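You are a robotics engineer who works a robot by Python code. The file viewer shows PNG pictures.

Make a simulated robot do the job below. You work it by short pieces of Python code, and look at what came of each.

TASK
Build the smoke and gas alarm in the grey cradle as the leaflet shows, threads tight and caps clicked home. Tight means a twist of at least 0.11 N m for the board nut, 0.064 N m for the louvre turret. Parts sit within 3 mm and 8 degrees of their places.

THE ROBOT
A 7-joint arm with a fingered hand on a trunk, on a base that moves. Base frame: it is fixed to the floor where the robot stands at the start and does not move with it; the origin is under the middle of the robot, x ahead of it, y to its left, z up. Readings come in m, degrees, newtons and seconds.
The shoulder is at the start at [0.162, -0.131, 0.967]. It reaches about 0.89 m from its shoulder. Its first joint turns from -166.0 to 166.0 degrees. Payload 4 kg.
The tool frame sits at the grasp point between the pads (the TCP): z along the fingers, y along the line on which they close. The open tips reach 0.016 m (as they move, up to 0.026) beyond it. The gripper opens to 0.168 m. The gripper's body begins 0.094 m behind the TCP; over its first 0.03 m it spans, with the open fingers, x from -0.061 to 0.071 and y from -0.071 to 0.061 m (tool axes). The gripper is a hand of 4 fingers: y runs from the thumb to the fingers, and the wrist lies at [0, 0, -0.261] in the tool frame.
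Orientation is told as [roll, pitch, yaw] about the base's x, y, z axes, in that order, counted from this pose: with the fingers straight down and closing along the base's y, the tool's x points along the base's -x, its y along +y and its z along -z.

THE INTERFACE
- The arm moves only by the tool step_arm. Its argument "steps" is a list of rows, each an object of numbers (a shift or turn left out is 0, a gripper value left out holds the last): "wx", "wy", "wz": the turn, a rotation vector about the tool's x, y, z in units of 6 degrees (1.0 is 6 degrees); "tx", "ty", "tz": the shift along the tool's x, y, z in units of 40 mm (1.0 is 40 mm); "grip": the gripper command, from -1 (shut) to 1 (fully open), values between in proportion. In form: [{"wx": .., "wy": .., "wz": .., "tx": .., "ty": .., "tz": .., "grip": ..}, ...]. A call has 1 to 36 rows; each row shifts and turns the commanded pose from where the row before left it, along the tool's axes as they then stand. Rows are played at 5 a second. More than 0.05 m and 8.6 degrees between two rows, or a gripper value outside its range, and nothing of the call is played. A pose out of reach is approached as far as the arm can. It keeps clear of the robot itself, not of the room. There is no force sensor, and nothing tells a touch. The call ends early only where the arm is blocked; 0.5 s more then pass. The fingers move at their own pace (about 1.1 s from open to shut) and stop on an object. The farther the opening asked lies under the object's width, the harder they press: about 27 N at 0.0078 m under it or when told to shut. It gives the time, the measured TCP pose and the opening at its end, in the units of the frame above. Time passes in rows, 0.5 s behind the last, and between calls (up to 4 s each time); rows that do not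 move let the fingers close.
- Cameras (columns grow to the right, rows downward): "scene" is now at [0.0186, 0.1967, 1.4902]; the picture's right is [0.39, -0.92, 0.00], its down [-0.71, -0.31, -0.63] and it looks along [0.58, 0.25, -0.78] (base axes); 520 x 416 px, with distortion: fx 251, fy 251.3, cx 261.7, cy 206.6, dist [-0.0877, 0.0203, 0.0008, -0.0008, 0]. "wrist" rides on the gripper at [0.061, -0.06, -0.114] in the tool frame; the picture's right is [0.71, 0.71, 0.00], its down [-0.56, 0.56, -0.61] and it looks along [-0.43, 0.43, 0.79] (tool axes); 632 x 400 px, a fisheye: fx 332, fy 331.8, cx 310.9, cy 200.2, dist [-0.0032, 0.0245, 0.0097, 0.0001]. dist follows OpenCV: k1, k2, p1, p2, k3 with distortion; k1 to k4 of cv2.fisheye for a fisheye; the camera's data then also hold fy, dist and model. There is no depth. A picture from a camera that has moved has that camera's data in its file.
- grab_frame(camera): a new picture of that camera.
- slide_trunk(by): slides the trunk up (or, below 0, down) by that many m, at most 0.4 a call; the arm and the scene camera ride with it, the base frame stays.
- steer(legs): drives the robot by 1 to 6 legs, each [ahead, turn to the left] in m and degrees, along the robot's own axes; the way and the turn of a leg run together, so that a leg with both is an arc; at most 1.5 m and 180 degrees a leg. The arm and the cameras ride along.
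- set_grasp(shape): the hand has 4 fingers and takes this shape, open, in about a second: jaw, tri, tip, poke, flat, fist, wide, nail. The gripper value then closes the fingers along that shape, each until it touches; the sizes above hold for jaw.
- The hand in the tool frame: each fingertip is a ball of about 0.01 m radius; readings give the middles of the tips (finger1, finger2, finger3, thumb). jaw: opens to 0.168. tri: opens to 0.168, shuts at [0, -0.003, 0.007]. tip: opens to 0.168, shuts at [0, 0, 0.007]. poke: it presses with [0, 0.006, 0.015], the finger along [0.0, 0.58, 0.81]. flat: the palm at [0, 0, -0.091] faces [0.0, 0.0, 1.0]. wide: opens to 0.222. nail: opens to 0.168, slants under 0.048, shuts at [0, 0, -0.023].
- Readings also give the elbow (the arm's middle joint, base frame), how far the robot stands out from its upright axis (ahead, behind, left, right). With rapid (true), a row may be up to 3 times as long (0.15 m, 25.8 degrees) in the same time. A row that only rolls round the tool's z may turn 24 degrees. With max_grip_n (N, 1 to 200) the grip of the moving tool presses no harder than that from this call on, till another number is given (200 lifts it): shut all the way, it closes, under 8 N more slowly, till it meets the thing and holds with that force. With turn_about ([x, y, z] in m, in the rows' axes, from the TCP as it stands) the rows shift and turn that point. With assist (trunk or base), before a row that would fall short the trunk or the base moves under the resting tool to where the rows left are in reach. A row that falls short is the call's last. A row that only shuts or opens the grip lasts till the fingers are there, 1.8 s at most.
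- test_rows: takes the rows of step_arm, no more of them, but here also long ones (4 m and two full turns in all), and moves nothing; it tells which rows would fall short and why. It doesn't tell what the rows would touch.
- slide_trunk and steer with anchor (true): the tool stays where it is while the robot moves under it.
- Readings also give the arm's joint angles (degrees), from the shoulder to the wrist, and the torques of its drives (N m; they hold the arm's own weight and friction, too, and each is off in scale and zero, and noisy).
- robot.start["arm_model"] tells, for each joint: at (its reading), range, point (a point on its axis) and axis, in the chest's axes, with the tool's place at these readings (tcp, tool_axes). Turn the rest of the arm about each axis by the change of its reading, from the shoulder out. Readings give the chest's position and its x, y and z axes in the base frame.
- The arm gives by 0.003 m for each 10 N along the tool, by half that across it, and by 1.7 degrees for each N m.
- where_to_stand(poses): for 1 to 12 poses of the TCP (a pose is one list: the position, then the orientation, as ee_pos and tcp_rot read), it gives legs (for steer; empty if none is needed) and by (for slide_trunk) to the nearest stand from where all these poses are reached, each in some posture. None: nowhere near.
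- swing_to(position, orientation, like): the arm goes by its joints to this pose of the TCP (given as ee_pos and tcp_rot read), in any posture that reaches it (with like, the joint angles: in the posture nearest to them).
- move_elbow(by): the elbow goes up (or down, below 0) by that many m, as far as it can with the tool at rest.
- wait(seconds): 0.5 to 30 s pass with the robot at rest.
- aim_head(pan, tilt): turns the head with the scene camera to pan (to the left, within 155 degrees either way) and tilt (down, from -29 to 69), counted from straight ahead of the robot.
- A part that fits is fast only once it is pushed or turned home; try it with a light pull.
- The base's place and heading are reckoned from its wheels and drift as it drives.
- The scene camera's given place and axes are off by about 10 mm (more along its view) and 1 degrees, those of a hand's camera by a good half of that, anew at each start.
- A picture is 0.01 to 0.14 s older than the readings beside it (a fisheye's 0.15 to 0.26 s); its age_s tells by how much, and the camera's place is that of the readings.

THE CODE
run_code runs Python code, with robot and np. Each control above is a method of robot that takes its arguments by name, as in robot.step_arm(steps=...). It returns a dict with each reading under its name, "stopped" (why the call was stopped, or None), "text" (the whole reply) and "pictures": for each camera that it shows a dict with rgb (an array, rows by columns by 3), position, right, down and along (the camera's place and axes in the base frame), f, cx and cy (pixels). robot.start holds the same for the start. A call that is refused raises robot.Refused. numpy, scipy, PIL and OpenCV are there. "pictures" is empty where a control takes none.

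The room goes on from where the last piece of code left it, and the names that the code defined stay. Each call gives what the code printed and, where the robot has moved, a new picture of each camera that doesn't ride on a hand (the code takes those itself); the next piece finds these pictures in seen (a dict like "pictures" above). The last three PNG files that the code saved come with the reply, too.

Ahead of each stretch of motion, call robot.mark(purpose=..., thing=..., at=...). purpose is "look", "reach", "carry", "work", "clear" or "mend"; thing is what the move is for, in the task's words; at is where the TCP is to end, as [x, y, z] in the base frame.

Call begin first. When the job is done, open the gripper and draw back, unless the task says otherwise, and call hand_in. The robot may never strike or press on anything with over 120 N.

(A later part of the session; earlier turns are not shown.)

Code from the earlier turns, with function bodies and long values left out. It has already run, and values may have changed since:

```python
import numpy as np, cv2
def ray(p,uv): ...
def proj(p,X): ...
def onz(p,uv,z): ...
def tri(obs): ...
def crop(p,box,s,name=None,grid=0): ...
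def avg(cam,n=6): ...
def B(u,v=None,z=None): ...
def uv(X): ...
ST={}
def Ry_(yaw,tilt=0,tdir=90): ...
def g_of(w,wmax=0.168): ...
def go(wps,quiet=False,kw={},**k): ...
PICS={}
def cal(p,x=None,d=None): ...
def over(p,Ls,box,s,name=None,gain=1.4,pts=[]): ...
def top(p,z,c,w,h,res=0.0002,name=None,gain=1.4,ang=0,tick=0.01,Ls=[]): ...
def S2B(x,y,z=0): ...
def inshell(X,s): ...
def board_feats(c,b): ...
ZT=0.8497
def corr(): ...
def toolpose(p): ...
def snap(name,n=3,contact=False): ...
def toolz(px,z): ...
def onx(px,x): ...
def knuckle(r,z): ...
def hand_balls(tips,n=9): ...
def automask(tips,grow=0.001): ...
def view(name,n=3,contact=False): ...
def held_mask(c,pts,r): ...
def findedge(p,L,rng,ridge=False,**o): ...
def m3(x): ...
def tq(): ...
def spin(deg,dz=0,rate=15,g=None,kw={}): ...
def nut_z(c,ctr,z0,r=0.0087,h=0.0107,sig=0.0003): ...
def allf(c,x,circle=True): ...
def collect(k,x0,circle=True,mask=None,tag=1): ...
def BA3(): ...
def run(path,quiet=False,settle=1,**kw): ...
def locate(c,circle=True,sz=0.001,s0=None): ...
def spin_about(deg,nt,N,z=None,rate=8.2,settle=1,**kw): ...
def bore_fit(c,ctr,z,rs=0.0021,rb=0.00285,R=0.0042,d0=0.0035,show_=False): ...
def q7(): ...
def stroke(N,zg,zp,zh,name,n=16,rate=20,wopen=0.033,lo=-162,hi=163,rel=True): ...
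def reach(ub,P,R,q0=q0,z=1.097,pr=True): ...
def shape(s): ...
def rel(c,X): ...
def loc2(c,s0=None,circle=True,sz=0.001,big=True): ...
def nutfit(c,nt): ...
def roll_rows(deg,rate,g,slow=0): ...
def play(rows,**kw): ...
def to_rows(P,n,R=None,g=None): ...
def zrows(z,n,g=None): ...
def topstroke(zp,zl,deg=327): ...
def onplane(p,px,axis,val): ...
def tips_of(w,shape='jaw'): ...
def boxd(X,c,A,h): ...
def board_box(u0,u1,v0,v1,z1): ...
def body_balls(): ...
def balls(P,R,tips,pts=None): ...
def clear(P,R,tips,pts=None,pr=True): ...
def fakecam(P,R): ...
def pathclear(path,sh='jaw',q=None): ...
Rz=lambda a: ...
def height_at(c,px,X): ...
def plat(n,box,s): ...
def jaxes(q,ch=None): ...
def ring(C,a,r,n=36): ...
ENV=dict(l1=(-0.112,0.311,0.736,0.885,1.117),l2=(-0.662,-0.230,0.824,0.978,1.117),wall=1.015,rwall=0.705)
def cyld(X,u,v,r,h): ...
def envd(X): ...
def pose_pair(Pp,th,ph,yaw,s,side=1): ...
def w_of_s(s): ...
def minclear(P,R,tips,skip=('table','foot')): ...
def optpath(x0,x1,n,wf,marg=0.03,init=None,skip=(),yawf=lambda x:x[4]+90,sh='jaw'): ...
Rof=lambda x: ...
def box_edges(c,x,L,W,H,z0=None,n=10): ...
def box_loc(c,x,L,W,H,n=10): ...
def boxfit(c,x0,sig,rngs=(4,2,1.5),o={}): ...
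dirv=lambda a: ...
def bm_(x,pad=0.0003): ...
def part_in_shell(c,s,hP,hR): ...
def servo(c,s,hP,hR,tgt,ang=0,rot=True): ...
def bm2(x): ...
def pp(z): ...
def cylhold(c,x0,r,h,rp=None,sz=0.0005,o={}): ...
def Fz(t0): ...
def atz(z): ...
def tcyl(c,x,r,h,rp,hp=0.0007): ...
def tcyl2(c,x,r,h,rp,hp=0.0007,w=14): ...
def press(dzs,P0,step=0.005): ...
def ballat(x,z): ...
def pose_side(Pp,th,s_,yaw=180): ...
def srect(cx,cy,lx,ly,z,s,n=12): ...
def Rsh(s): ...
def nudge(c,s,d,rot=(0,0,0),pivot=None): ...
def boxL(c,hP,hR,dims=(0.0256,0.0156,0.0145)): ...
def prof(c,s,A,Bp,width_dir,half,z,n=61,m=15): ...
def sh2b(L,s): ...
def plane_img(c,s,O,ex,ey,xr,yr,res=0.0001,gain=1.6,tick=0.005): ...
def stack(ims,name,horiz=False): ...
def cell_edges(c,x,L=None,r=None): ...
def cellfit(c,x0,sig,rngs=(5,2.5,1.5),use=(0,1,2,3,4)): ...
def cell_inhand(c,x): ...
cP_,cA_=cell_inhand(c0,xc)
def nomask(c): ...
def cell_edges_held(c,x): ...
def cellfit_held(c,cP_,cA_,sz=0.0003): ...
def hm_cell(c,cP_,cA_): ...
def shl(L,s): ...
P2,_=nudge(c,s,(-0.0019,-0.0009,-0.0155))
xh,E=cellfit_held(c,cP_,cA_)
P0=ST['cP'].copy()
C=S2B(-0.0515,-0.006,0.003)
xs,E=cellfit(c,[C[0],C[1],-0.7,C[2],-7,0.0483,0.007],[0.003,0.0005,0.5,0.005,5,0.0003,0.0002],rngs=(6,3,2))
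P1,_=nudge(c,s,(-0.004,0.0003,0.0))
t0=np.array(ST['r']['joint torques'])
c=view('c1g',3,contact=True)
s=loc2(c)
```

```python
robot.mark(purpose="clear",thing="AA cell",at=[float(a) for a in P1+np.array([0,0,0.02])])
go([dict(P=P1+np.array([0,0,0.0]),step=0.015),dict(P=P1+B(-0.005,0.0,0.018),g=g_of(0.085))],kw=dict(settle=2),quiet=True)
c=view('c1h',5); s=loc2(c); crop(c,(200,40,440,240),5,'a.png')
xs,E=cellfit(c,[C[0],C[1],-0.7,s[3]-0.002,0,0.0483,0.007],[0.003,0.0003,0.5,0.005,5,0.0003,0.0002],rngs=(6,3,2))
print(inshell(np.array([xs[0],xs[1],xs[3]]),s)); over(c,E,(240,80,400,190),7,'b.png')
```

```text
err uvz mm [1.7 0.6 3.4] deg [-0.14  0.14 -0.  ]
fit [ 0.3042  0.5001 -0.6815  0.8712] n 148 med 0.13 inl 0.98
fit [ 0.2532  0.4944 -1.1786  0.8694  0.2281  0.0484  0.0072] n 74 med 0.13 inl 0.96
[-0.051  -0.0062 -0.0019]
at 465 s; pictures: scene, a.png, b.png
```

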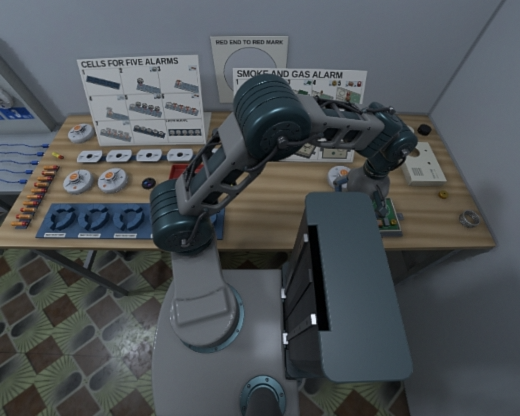

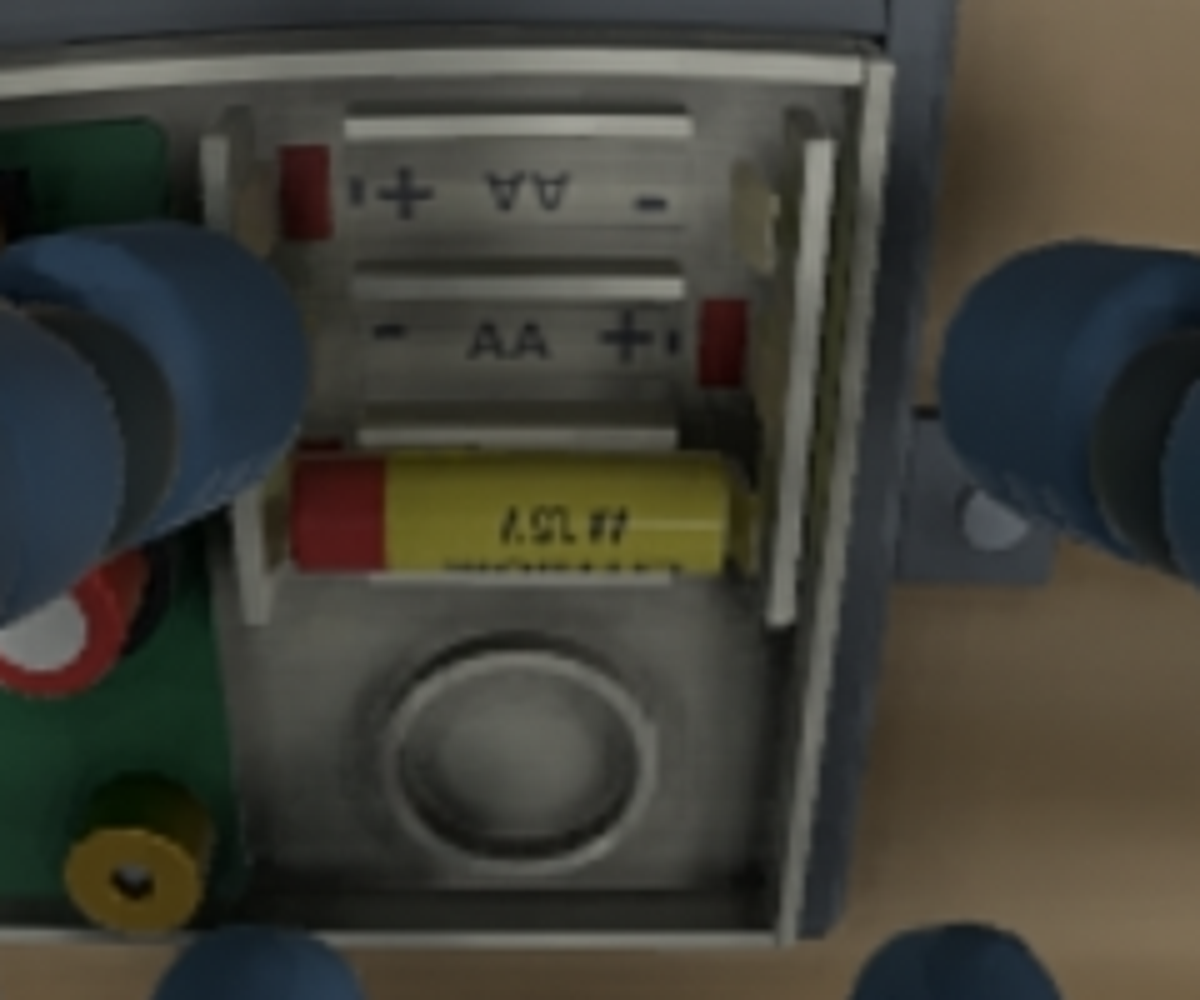

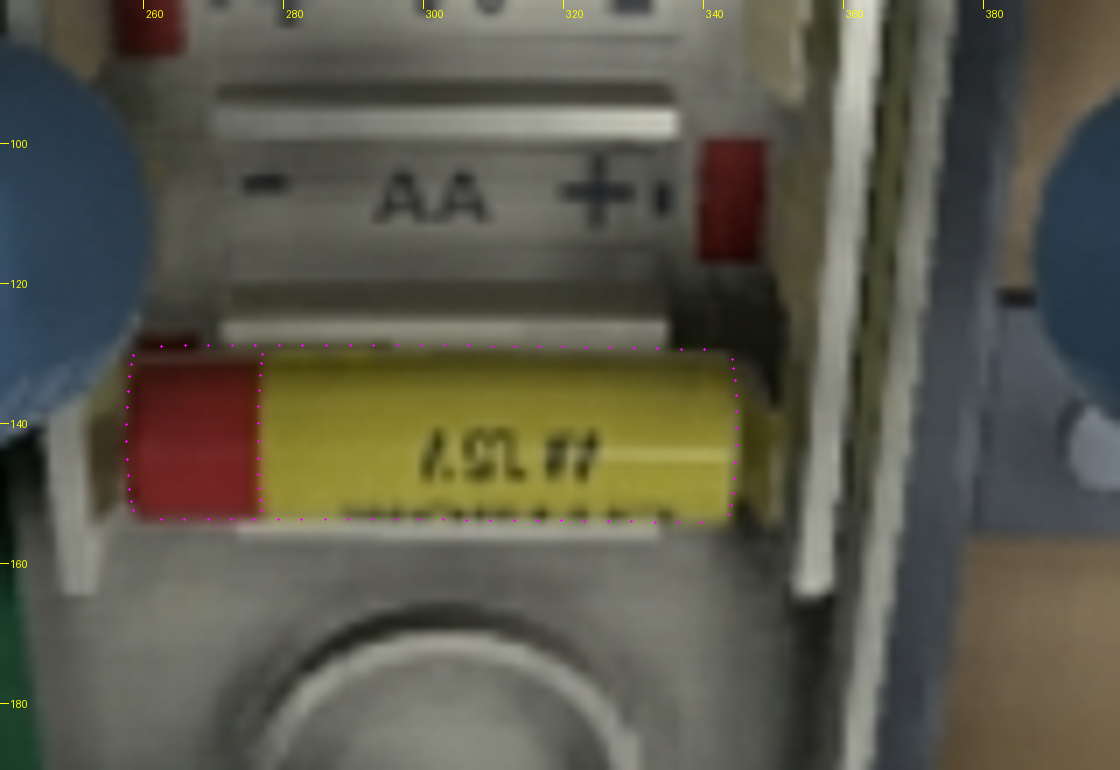

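```python
sc=avg('scene',6)
top(sc,ZT+0.007,(-0.12,0.61),0.16,0.16,res=0.0002,name='a.png',gain=1.2)
```

```text
at 465 s; pictures: a.png
```

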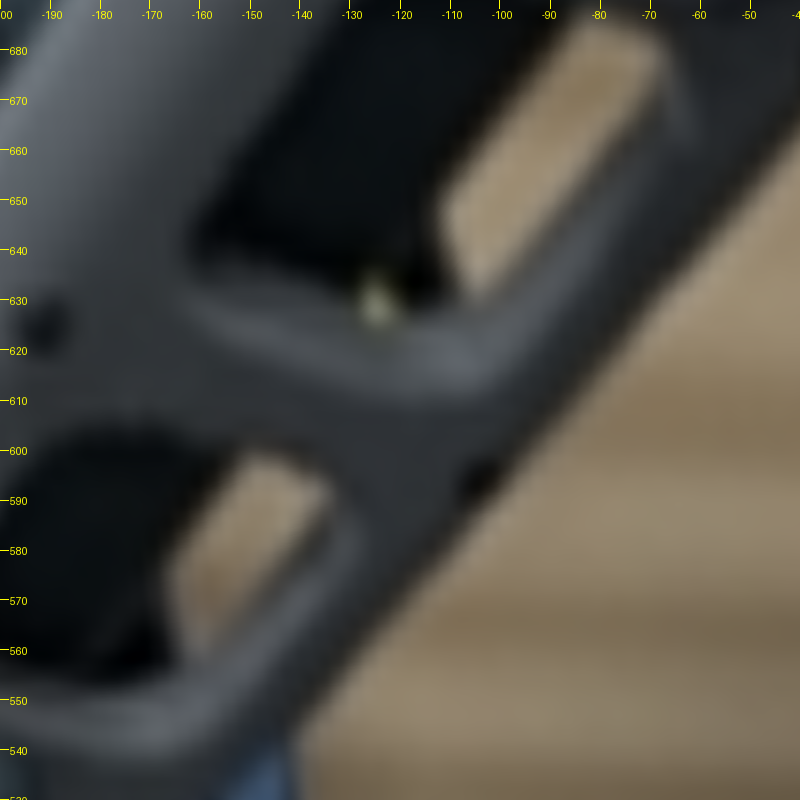

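```python
for nm in ('sc_brown5','sc_back1','sc_m09'):
    p=PICS[nm]; print(nm,uv(np.array(p['position'])).round(3))
print(uv(np.array(sc['position'])).round(3))
top(PICS['sc_back1'],ZT+0.007,(-0.12,0.61),0.16,0.16,res=0.0002,name='a.png',gain=1.2)
print(uv(onz(sc,np.array([230.5,186]),ZT+0.007)),uv(onz(sc,np.array([235,193.5]),ZT+0.007)))
```

```text
sc_brown5 [-0.028  0.121  1.531]
sc_back1 [-0.028  0.121  1.533]
sc_m09 [-0.029  0.121  1.533]
[-0.028  0.121  1.532]
[-0.1266  0.6242  0.8567] [-0.1101  0.5934  0.8567]
at 465 s; pictures: a.png
```

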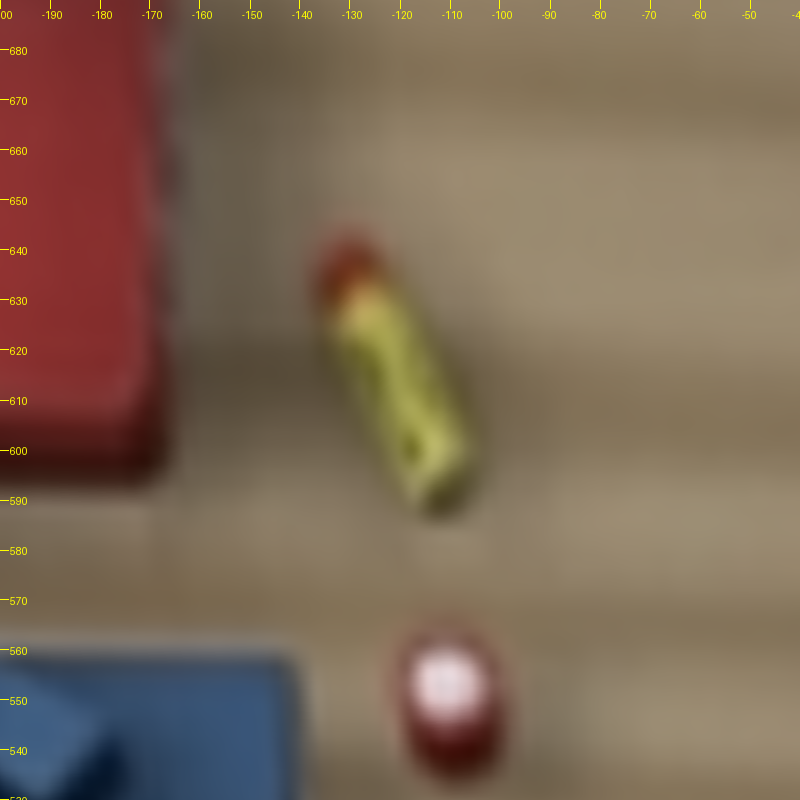

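```python
Ph=B(-0.122,0.614,0.915)
robot.mark(purpose="reach",thing="AA cell",at=[float(a) for a in B(-0.121,0.615,0.868)])
go([dict(P=B(0.17,0.52,0.94),R=Ry_(345)),dict(P=Ph+B(0.03,-0.01,0.02),R=Ry_(296),g=g_of(0.044)),dict(P=Ph,R=Ry_(294),g=g_of(0.042),step=0.02)],kw=dict(settle=2,max_grip_n=200))
c=view('c2a',4); crop(c,(0,0,632,400),2,'a.png')
top(c,ZT+0.007,(-0.125,0.615),0.12,0.1,res=0.00012,name='b.png',gain=1.4)
```

```text
t 468.4 uvz [-0.1213  0.6153  0.9169] rot [-0.3, -0.1, -65.9] w 0.0404 jaw stop None
  q [33.1, 83.7, 17.7, 112.7, 0.3, 49.9, -6.7] tq [-0.11, 0.27, -12.19, -4.66, -0.05, -0.03, 0.0] chestz 1.0977 base [-0.0868  0.2066] 134.4
  err uvz mm [0.7 1.3 1.9] deg [-0.32  0.01  0.1 ]
at 468 s; pictures: scene, a.png, b.png
```

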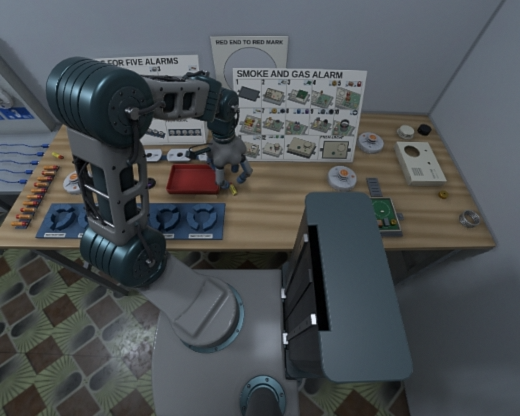

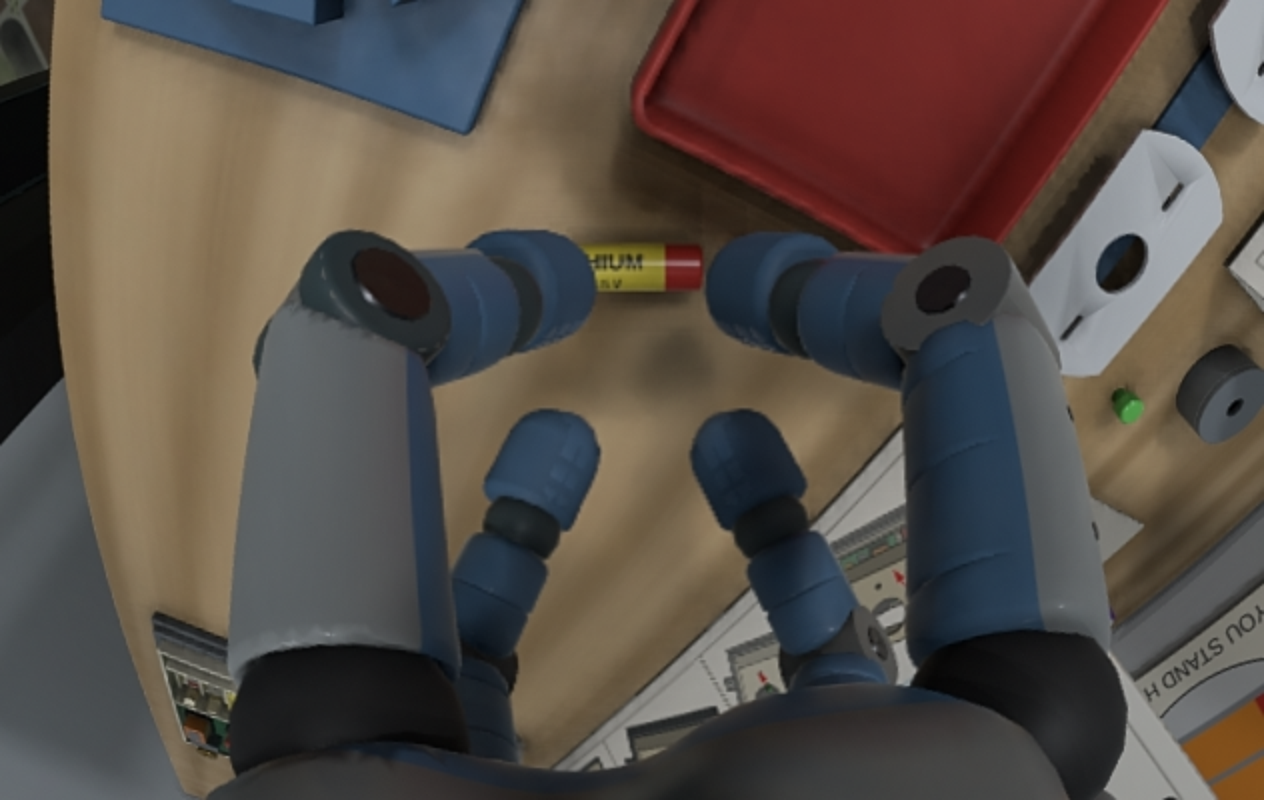

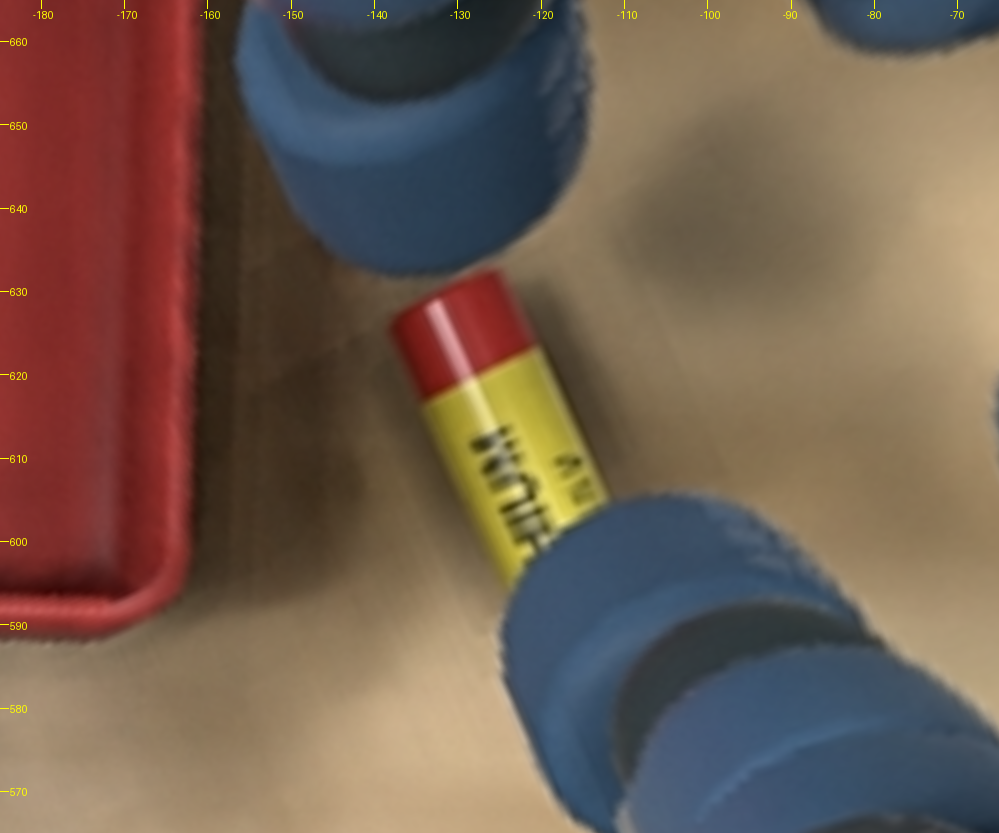

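```python
xc,E=cellfit(c,[-0.1218,0.6072,114,ZT+0.007,0,0.0483,0.007],[0.005,0.005,5,0,0,0,0.0002],rngs=(4,2,1.5),use=(0,1,2,4))
def onTool(c,px,axis,val=0):
    d=c['tR'].T@np.array(ray(c,np.array(px,float))).reshape(3); o=c['tR'].T@(np.array(c['position'])-c['tP'])
    return o+d*(val-o[axis])/d[axis]
for px in [(562,447),(522,527),(497,590),(480,660)]:
    print(onTool(c,np.array(px)/2,1).round(4))
for px in [(595,440),(540,412),(510,445),(487,480),(570,525)]:
    print('edge',onTool(c,np.array(px)/2,1).round(4))
scp=PICS['sc_back1']
# tray corner front-right top: wrist + scene
print(tri([(c,np.array([637,115])/2),(scp,np.array(proj(scp,B(-0.169,0.609,ZT+0.007))).reshape(2))]))
print([k for k in ENV][:30] if isinstance(ENV,dict) else ENV)
```

```text
fit [ -0.1213   0.6075 116.0141   0.8567   0.       0.0483   0.0068] n 45 med 0.18 inl 0.96
[-0.0289  0.      0.0064]
[-0.0417  0.     -0.0124]
[-0.0486  0.     -0.0278]
[-0.0515  0.     -0.0455]
edge [-0.0167  0.     -0.0008]
edge [-0.0407  0.      0.0308]
edge [-0.0538  0.      0.0268]
edge [-0.0631  0.      0.0188]
edge [-0.0237  0.     -0.0228]
(array([0.301 , 0.5374, 0.8763]), [0.003, 0.003])
['l1', 'l2', 'wall', 'rwall']
at 468 s; pictures: none, as the robot has not moved
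```

```python
ims=[]
for nm in ['c2a','red1','red2','back1','back2']:
    p=cal(nm); print(nm,uv(np.array(p['position'])).round(3), np.round(proj(p,B(-0.167,0.62,ZT+0.02))))
    ims.append(plane_img(p,[0,0,0,ZT],(0,0,0.022),(1,0,0),(0,1,0),(-0.19,-0.14),(0.575,0.65),res=0.0002,tick=0.01))
stack(ims,'a.png',True)
```

```text
c2a [-0.201  0.572  1.034] [367.  83.]
red1 [-0.115  0.632  1.032] [199.  10.]
red2 [-0.114  0.633  0.99 ] [164.  25.]
back1 [-0.333  0.722  1.049] [61. 37.]
back2 [-0.214  0.79   1.118] [400. 438.]
at 468 s; pictures: a.png
```

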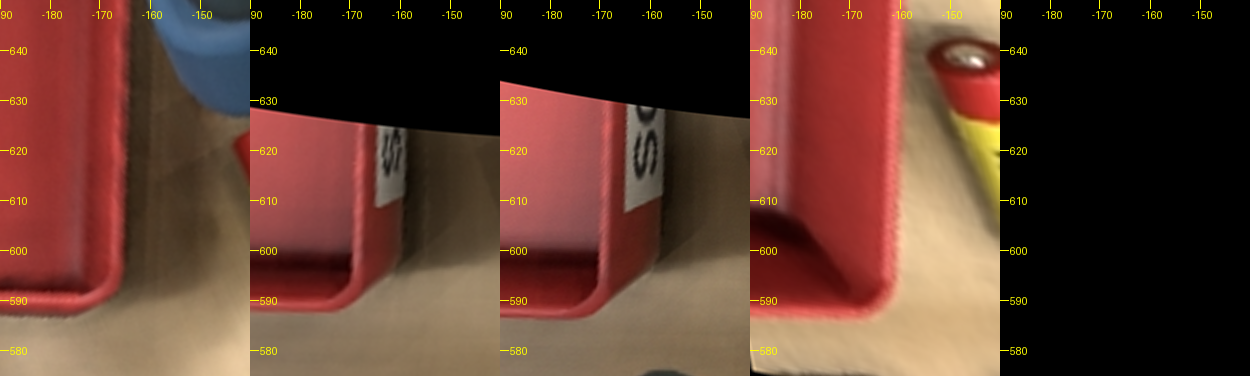

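```python
th=xc[2]; ax=np.array([np.cos(np.radians(th)),np.sin(np.radians(th)),0]); lat=np.array([ax[1],-ax[0],0])
Rg=Ry_(th+180,4,th+90)
Cg=np.array([xc[0],xc[1],ZT+0.007])-0.0028*ax+0.0007*lat
Pg=B(*Cg)-Rg@np.array([0,0,0.0118])
off=np.array([0.0007,0.0007,0.0022])
print(uv(Pg),lat)
Pcmd=Pg-B(*off)
go([dict(P=Pcmd+np.array([0,0,0.016]),R=Rg,g=g_of(0.033),step=0.02)],kw=dict(settle=2))
c=view('c2b',4); crop(c,(200,40,440,260),5,'a.png'); print(ST['r']['fingertips'])
xc2,E=cellfit(c,list(xc),[0.005,0.005,5,0,0,0,0.0002],rngs=(3,2,1.5))
print(cell_inhand(c,xc2))
def tips_b(c): return [uv(c['tP']+c['tR']@np.array(t)) for t in c['r']['fingertips']]
for t in tips_b(c):
    d=t-np.array([xc2[0],xc2[1],ZT+0.007]); print(np.round([d@ax,d@lat,d[2]],4))
```

```text
[-0.1187  0.6056  0.8685] [0.8987 0.4386 0.    ]
t 469.6 uvz [-0.1188  0.6071  0.8857] rot [-3.2, 2.8, -64.3] w 0.0327 jaw stop None
  q [35.5, 84.7, 22.5, 113.8, -3.1, 47.2, -9.4] tq [0.37, -0.14, -12.71, -4.69, -0.12, 0.22, 0.01] chestz 1.0978 base [-0.0868  0.2066] 134.4
  err uvz mm [0.6 2.2 3.4] deg [-0.36  0.1  -0.23]
[[0.0249, 0.0004, 0.0062], [-0.0005, 0.0261, 0.0059], [-0.0258, -0.0003, 0.0074], [-0.0001, -0.0259, 0.0067]]
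fit [ -0.1213   0.6075 113.836    0.8567   0.       0.0483   0.0067] n 17 med 0.25 inl 1.0
(array([0.0011, 0.0024, 0.0272]), array([ 0.6813,  0.732 , -0.0049]))
[ 0.0154 -0.0167  0.0222]
[0.0156 0.0194 0.0199]
[-0.021   0.0184  0.0185]
[-0.0208 -0.0177  0.0218]
at 470 s; pictures: scene, a.png
```

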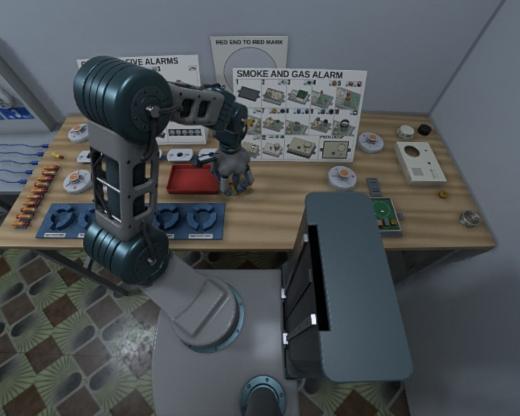

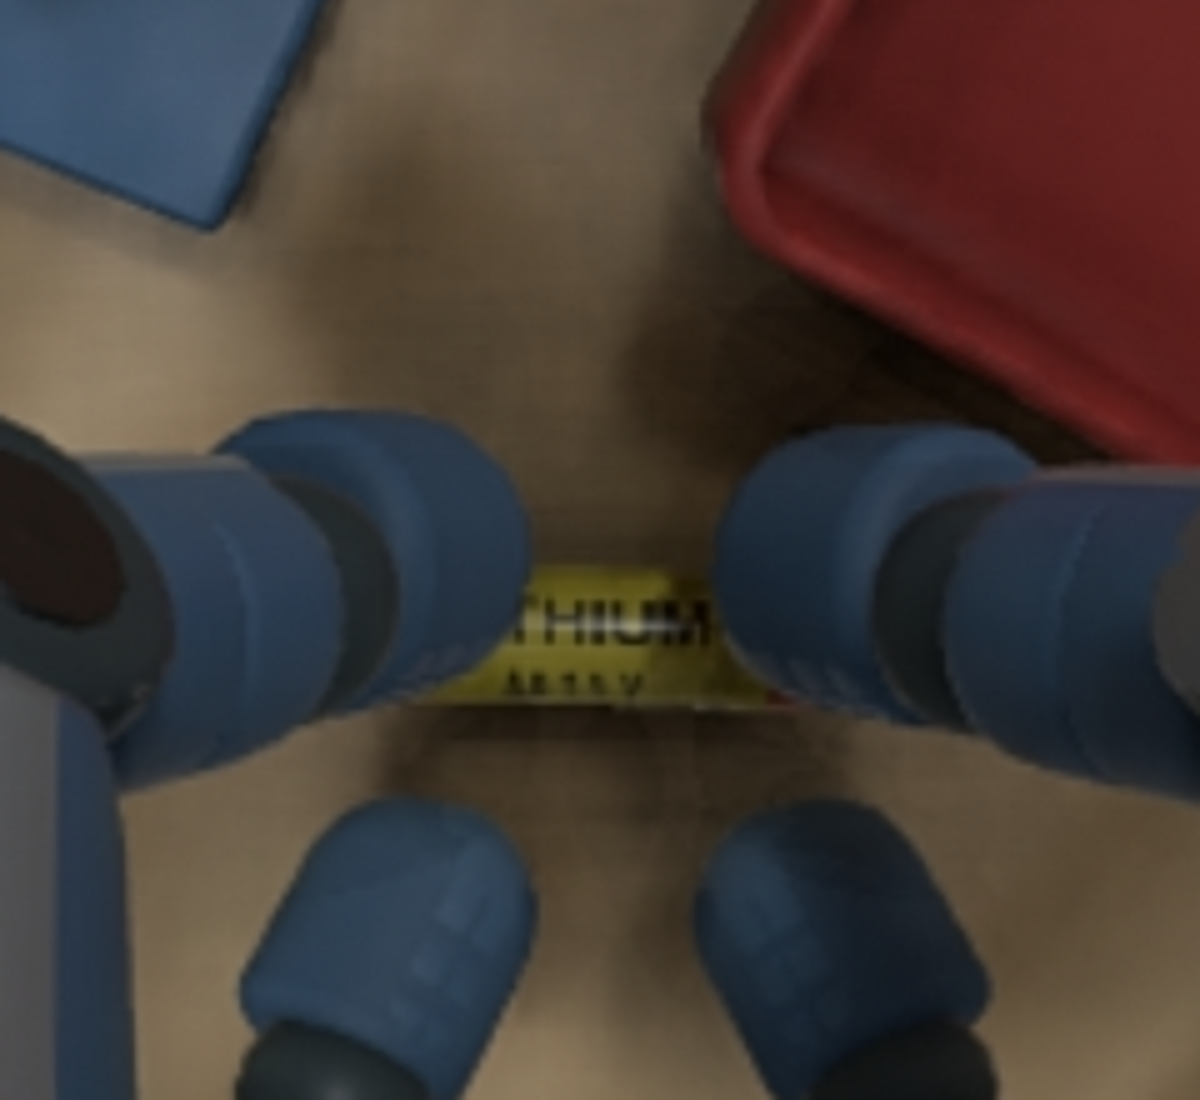

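```python
t0=np.array(ST['r']['joint torques'])
go([dict(P=ST['cP']+np.array([0,0,-0.016]),R=Rz(-1.2)@ST['cR'] if Rz(0).shape==(3,3) else ST['cR'],step=0.008)],kw=dict(settle=2))
print(Fz(t0))
c=view('c2c',3); crop(c,(200,40,440,260),5,'b.png')
xc2,E=cellfit(c,[xc[0],xc[1],114.5,ZT+0.007,0,0.0483,0.007],[0.005,0.005,5,0,0,0.0005,0.0002],rngs=(3,2,1.5))
print(cell_inhand(c,xc2))
play([dict(grip=-1),dict(),dict(),dict()],max_grip_n=10)
c0=view('c2d',3); crop(c0,(200,40,440,260),5,'a.png'); print(ST['r']['fingertips'],ST['r']['grip_width'])
```

```text
t 470.6 uvz [-0.1182  0.6054  0.8695] rot [-3.1, 2.8, -65.2] w 0.0334 jaw stop None
  q [35.5, 84.8, 24.6, 114.4, -3.0, 44.5, -8.5] tq [-0.02, -0.05, -13.02, -4.15, -0.07, 0.12, -0.01] chestz 1.0978 base [-0.0868  0.2066] 134.4
  err uvz mm [1.2 0.5 3.2] deg [-0.26  0.07  0.07]
[0.1 0.1 0.6]
fit [ -0.1215   0.6072 114.6062   0.8567   0.       0.0479   0.0071] n 31 med 0.13 inl 1.0
(array([0.0022, 0.0014, 0.0114]), array([ 0.7047,  0.7095, -0.0021]))
t 472.4 q7 -8.6 P [-0.1182  0.6062  0.8707] err [1.2 1.3 4.4] tq [0.09, -0.21, -11.91, -3.57, -0.07, 0.23, -0.01] tips [[17, 0, 5], [0, 18, 5], [-18, 0, 5], [0, -17, 5]]
[[0.0171, -0.0002, 0.0049], [0.0002, 0.0177, 0.0052], [-0.0182, -0.0004, 0.0047], [-0.0004, -0.0169, 0.0053]] 0.022
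at 472 s; pictures: scene, b.png, a.png
```

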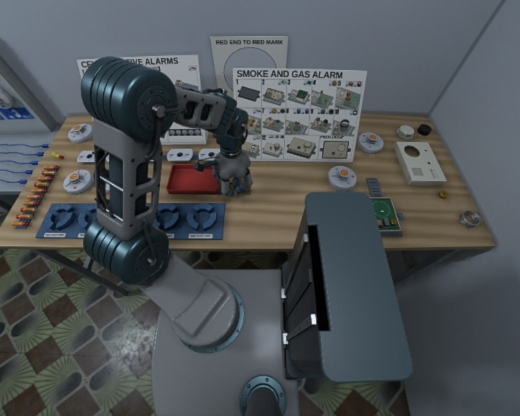

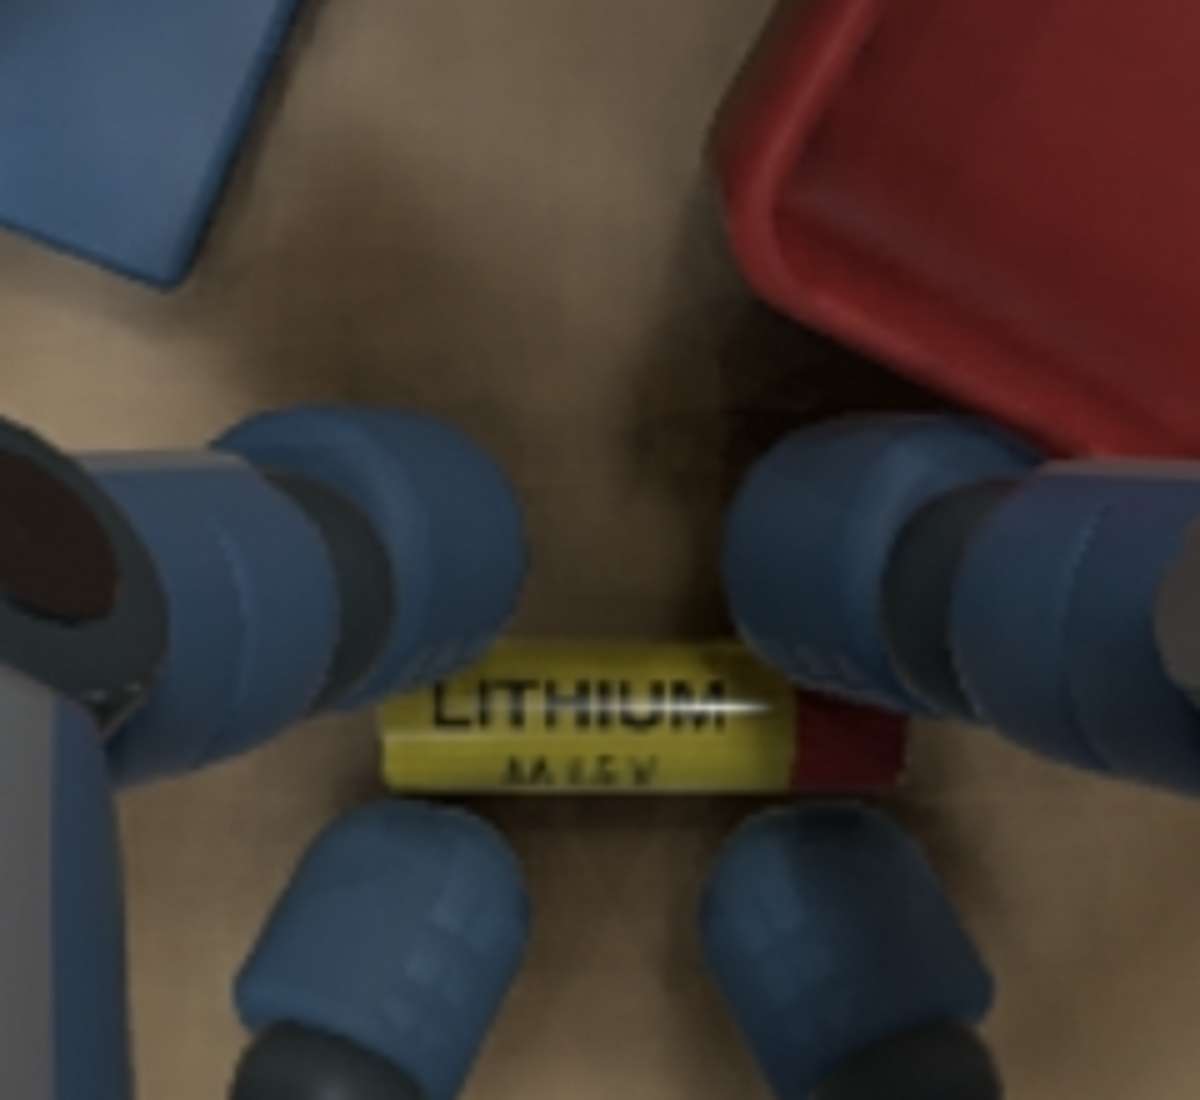

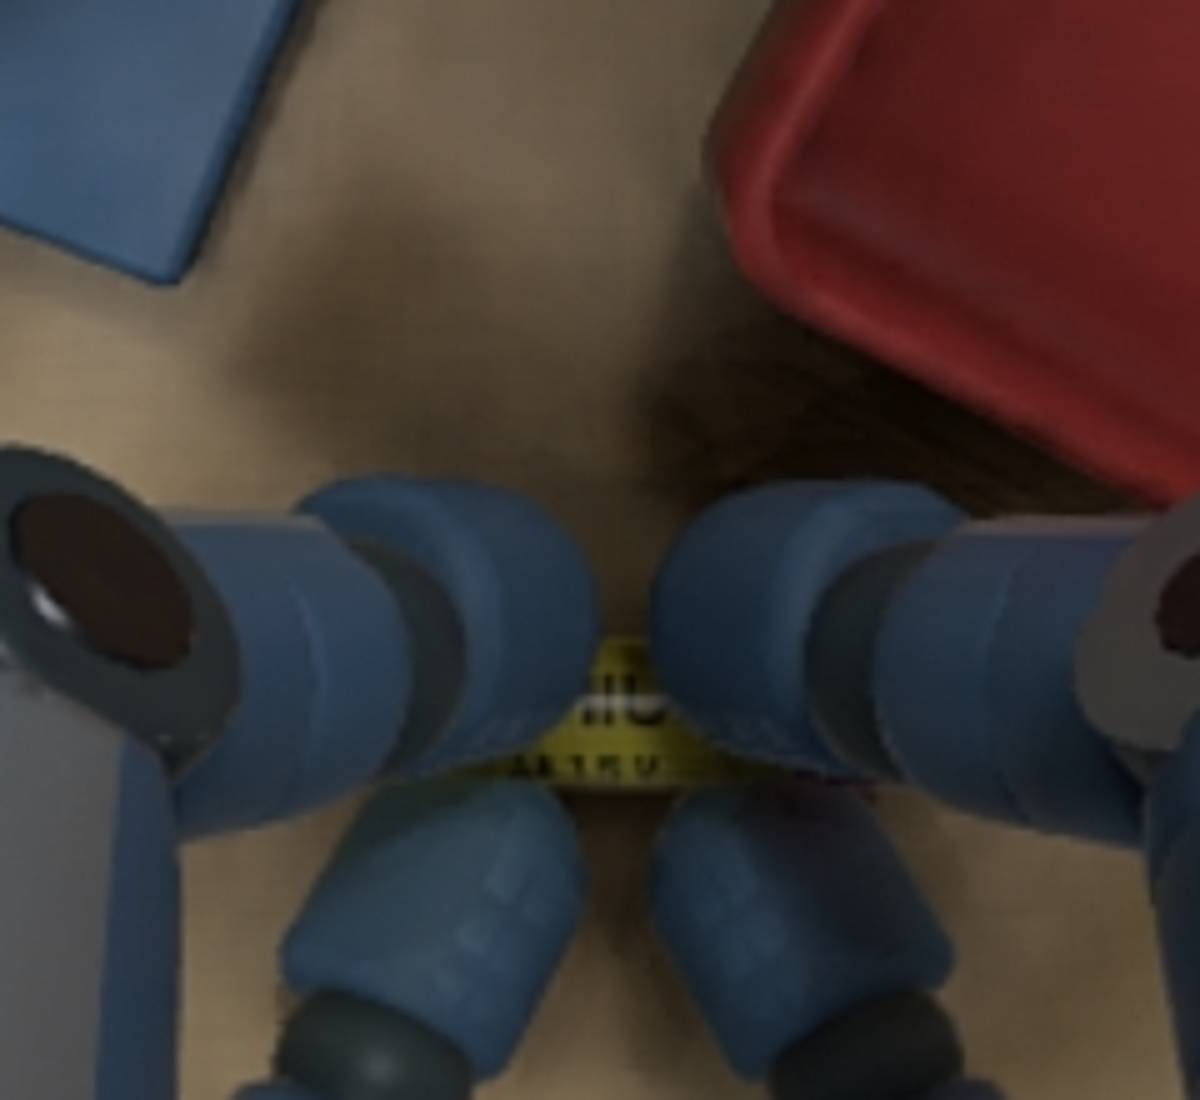

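```python
cP_,cA_=cell_inhand(c,xc2); cP_=cP_+np.array([0,0,0.0005])
Rt=Ry_(179.4); T=B(*S2B(-0.0522,-0.042,0.020)); Ph=T-Rt@cP_+np.array([0,0,-0.002])
print(uv(Ph), uv(Rt@cA_))
robot.mark(purpose="carry",thing="AA cell",at=[float(a) for a in Ph+np.array([0,0,-0.012])])
P0=ST['cP'].copy()
go([dict(P=P0+np.array([0,0,0.012]),step=0.006)],kw=dict(settle=2))
c1=view('c2e',3); crop(c1,(200,40,440,260),5,'a.png'); print(ST['r']['fingertips'],ST['r']['grip_width'])
```

```text
[0.2487 0.458  0.9018] [ 0.9999 -0.0139  0.0021]
t 473.8 uvz [-0.1175  0.6057  0.8817] rot [-3.1, 2.8, -65.2] w 0.0198 jaw stop None
  q [35.5, 84.8, 22.8, 114.1, -3.1, 46.6, -8.4] tq [0.19, -0.03, -12.65, -4.3, -0.05, 0.13, -0.02] chestz 1.0978 base [-0.0868  0.2066] 134.4
  err uvz mm [1.9 0.8 3.4] deg [-0.26  0.07  0.07]
[[0.0143, -0.0009, 0.0042], [0.0006, 0.0168, 0.0049], [-0.0094, 0.0, 0.0014], [0.0001, -0.0119, 0.0032]] 0.0198
at 475 s; pictures: scene, a.png
```

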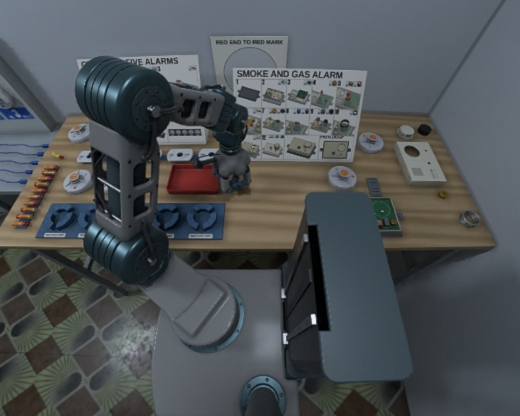

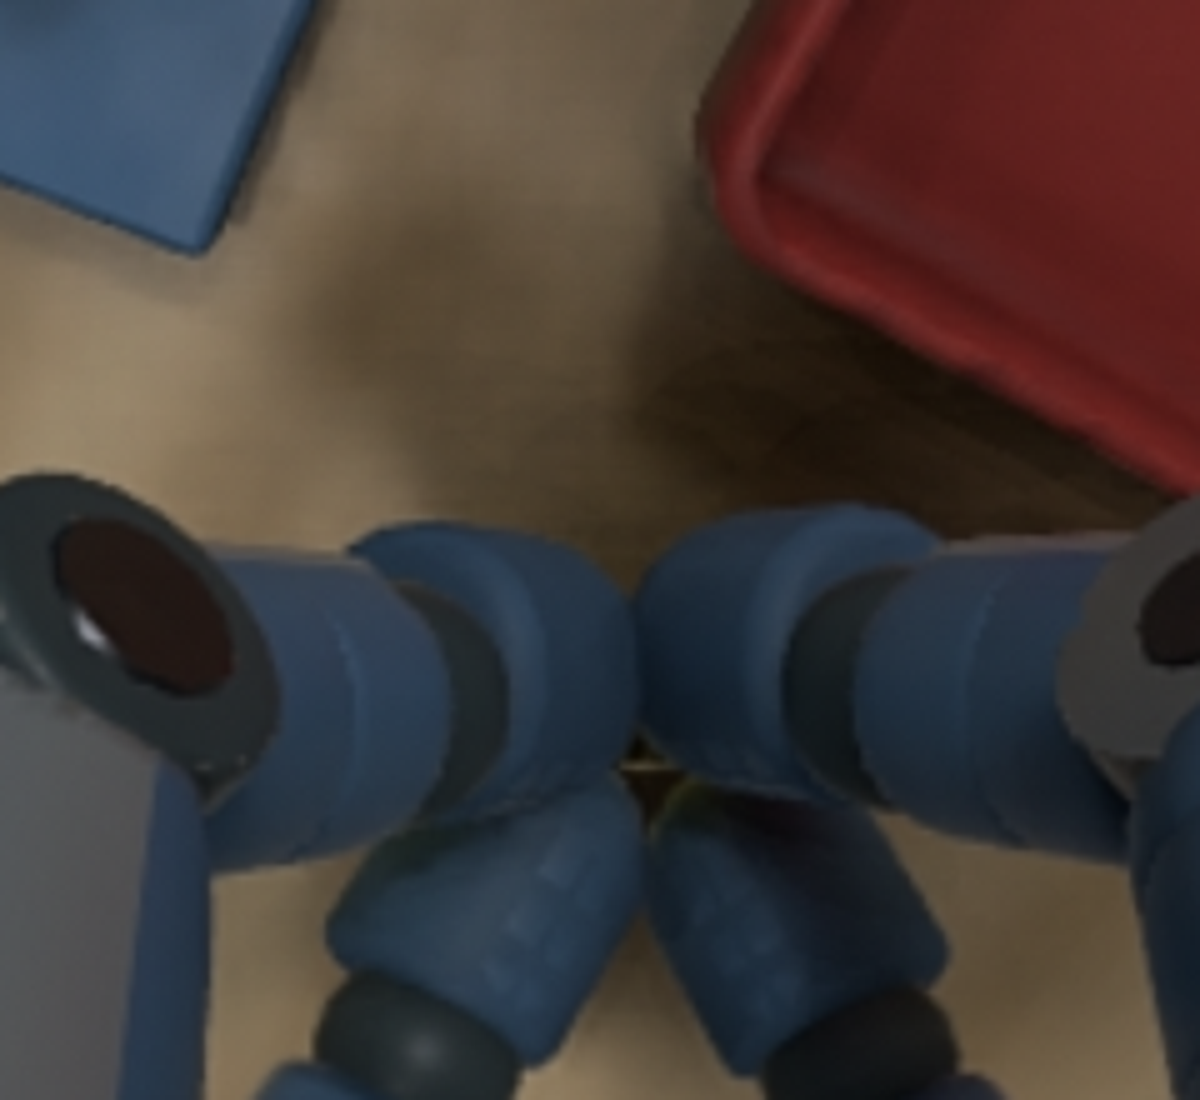

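```python
robot.mark(purpose="mend",thing="AA cell",at=[float(a) for a in ST['cP']+np.array([0,0,-0.014])])
play([dict(grip=g_of(0.036)),dict(),dict()],max_grip_n=200)
c=view('c2f',4); crop(c,(200,40,440,260),5,'a.png'); print(ST['r']['fingertips'])
xc2,E=cellfit(c,[xc2[0],xc2[1],114.5,ZT+0.007,0,0.0483,0.007],[0.005,0.005,5,0,0,0.0002,0.0002],rngs=(6,3,1.5))
over(c,E,(240,120,400,220),7,'b.png')
```

```text
t 476.8 q7 -8.4 P [-0.1176  0.6056  0.8817] err [1.8 0.7 3.4] tq [0.16, -0.01, -12.58, -4.22, -0.06, 0.16, -0.02] tips [[26, 0, 7], [-1, 27, 8], [-27, 0, 8], [0, -28, 7]]
[[0.0265, -0.0004, 0.0069], [-0.0007, 0.0269, 0.0075], [-0.0271, -0.0002, 0.0075], [0.0, -0.0276, 0.007]]
fit [ -0.1194   0.6089 118.5227   0.8567   0.       0.0483   0.0071] n 27 med 0.23 inl 0.96
at 477 s; pictures: scene, a.png, b.png
```

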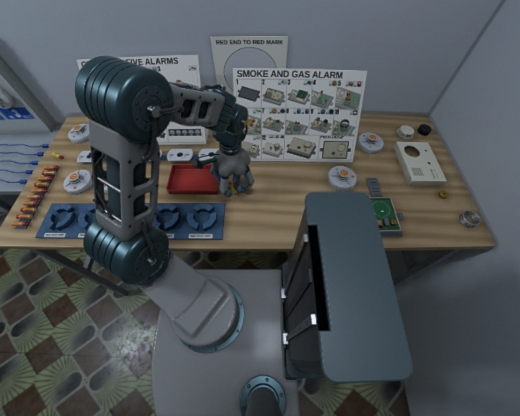

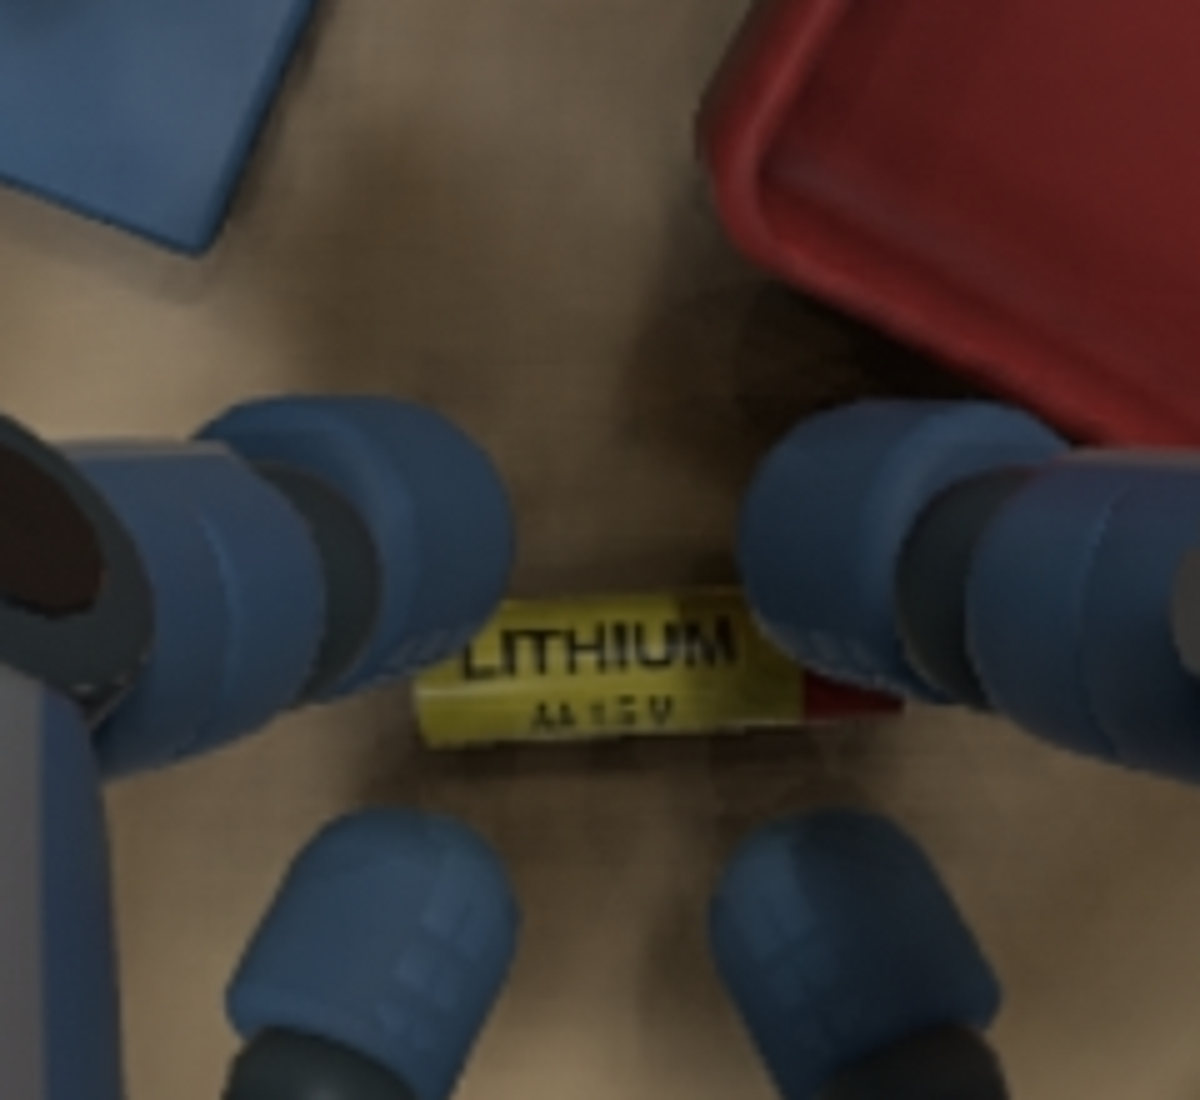

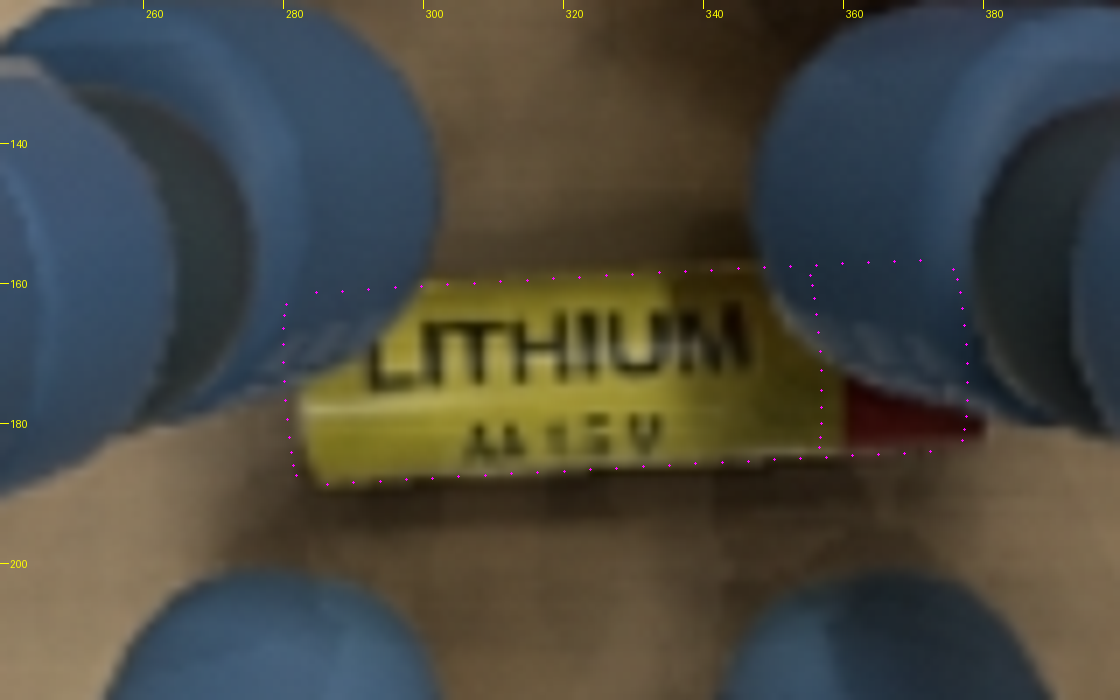

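```python
th=118.5; ax=np.array([np.cos(np.radians(th)),np.sin(np.radians(th)),0]); lat=np.array([ax[1],-ax[0],0])
xc2[0]+=0.0015*ax[0]; xc2[1]+=0.0015*ax[1]
Rg=Ry_(th+180,1.5,th+90)
Cg=np.array([xc2[0],xc2[1],ZT+0.007])-0.0028*ax+0.0004*lat
Pg=B(*Cg)-Rg@np.array([0,0,0.0098])
Pcmd=Pg-(c['tP']-ST['cP'])*np.array([1,1,0])-np.array([0,0,0.0032])
print(uv(Pg),uv(Pcmd),uv(c['tP']-ST['cP']))
t0=np.array(ST['r']['joint torques'])
go([dict(P=np.array([Pcmd[0],Pcmd[1],ST['cP'][2]-0.001]),R=Rg,g=g_of(0.0335)),dict(P=Pcmd,R=Rg,step=0.007)],kw=dict(settle=2))
print(Fz(t0),ST['r']['fingertips'])
c=view('c2g',3); crop(c,(200,40,440,260),5,'b.png')
xc3,E=cellfit(c,list(xc2),[0.005,0.005,5,0,0,0.0005,0.0002],rngs=(3,2,1.5))
print(cell_inhand(c,xc3))
```

```text
[-0.1182  0.6081  0.8665] [-0.1189  0.6077  0.8633] [0.0008 0.0003 0.0041]
t 478.3 uvz [-0.1176  0.6082  0.8673] rot [-1.4, 0.8, -61.7] w 0.0341 jaw stop None
  q [34.2, 84.3, 24.4, 114.9, -0.7, 42.2, -11.9] tq [-0.11, -0.04, -11.06, -3.19, 0.04, 0.02, -0.01] chestz 1.0978 base [-0.0868  0.2066] 134.4
  err uvz mm [1.4 0.5 4. ] deg [-0.4  -0.15 -0.18]
[-0.2 -0.1  4.9] [[0.0258, 0.0005, 0.0077], [-0.0005, 0.0267, 0.006], [-0.0261, -0.0006, 0.0068], [0.0005, -0.0255, 0.0076]]
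fit [ -0.1208   0.6092 118.6374   0.8567   0.       0.0482   0.0072] n 35 med 0.08 inl 0.97
(array([0.0031, 0.0007, 0.0114]), array([ 0.711 ,  0.7032, -0.0068]))
at 478 s; pictures: scene, b.png
```

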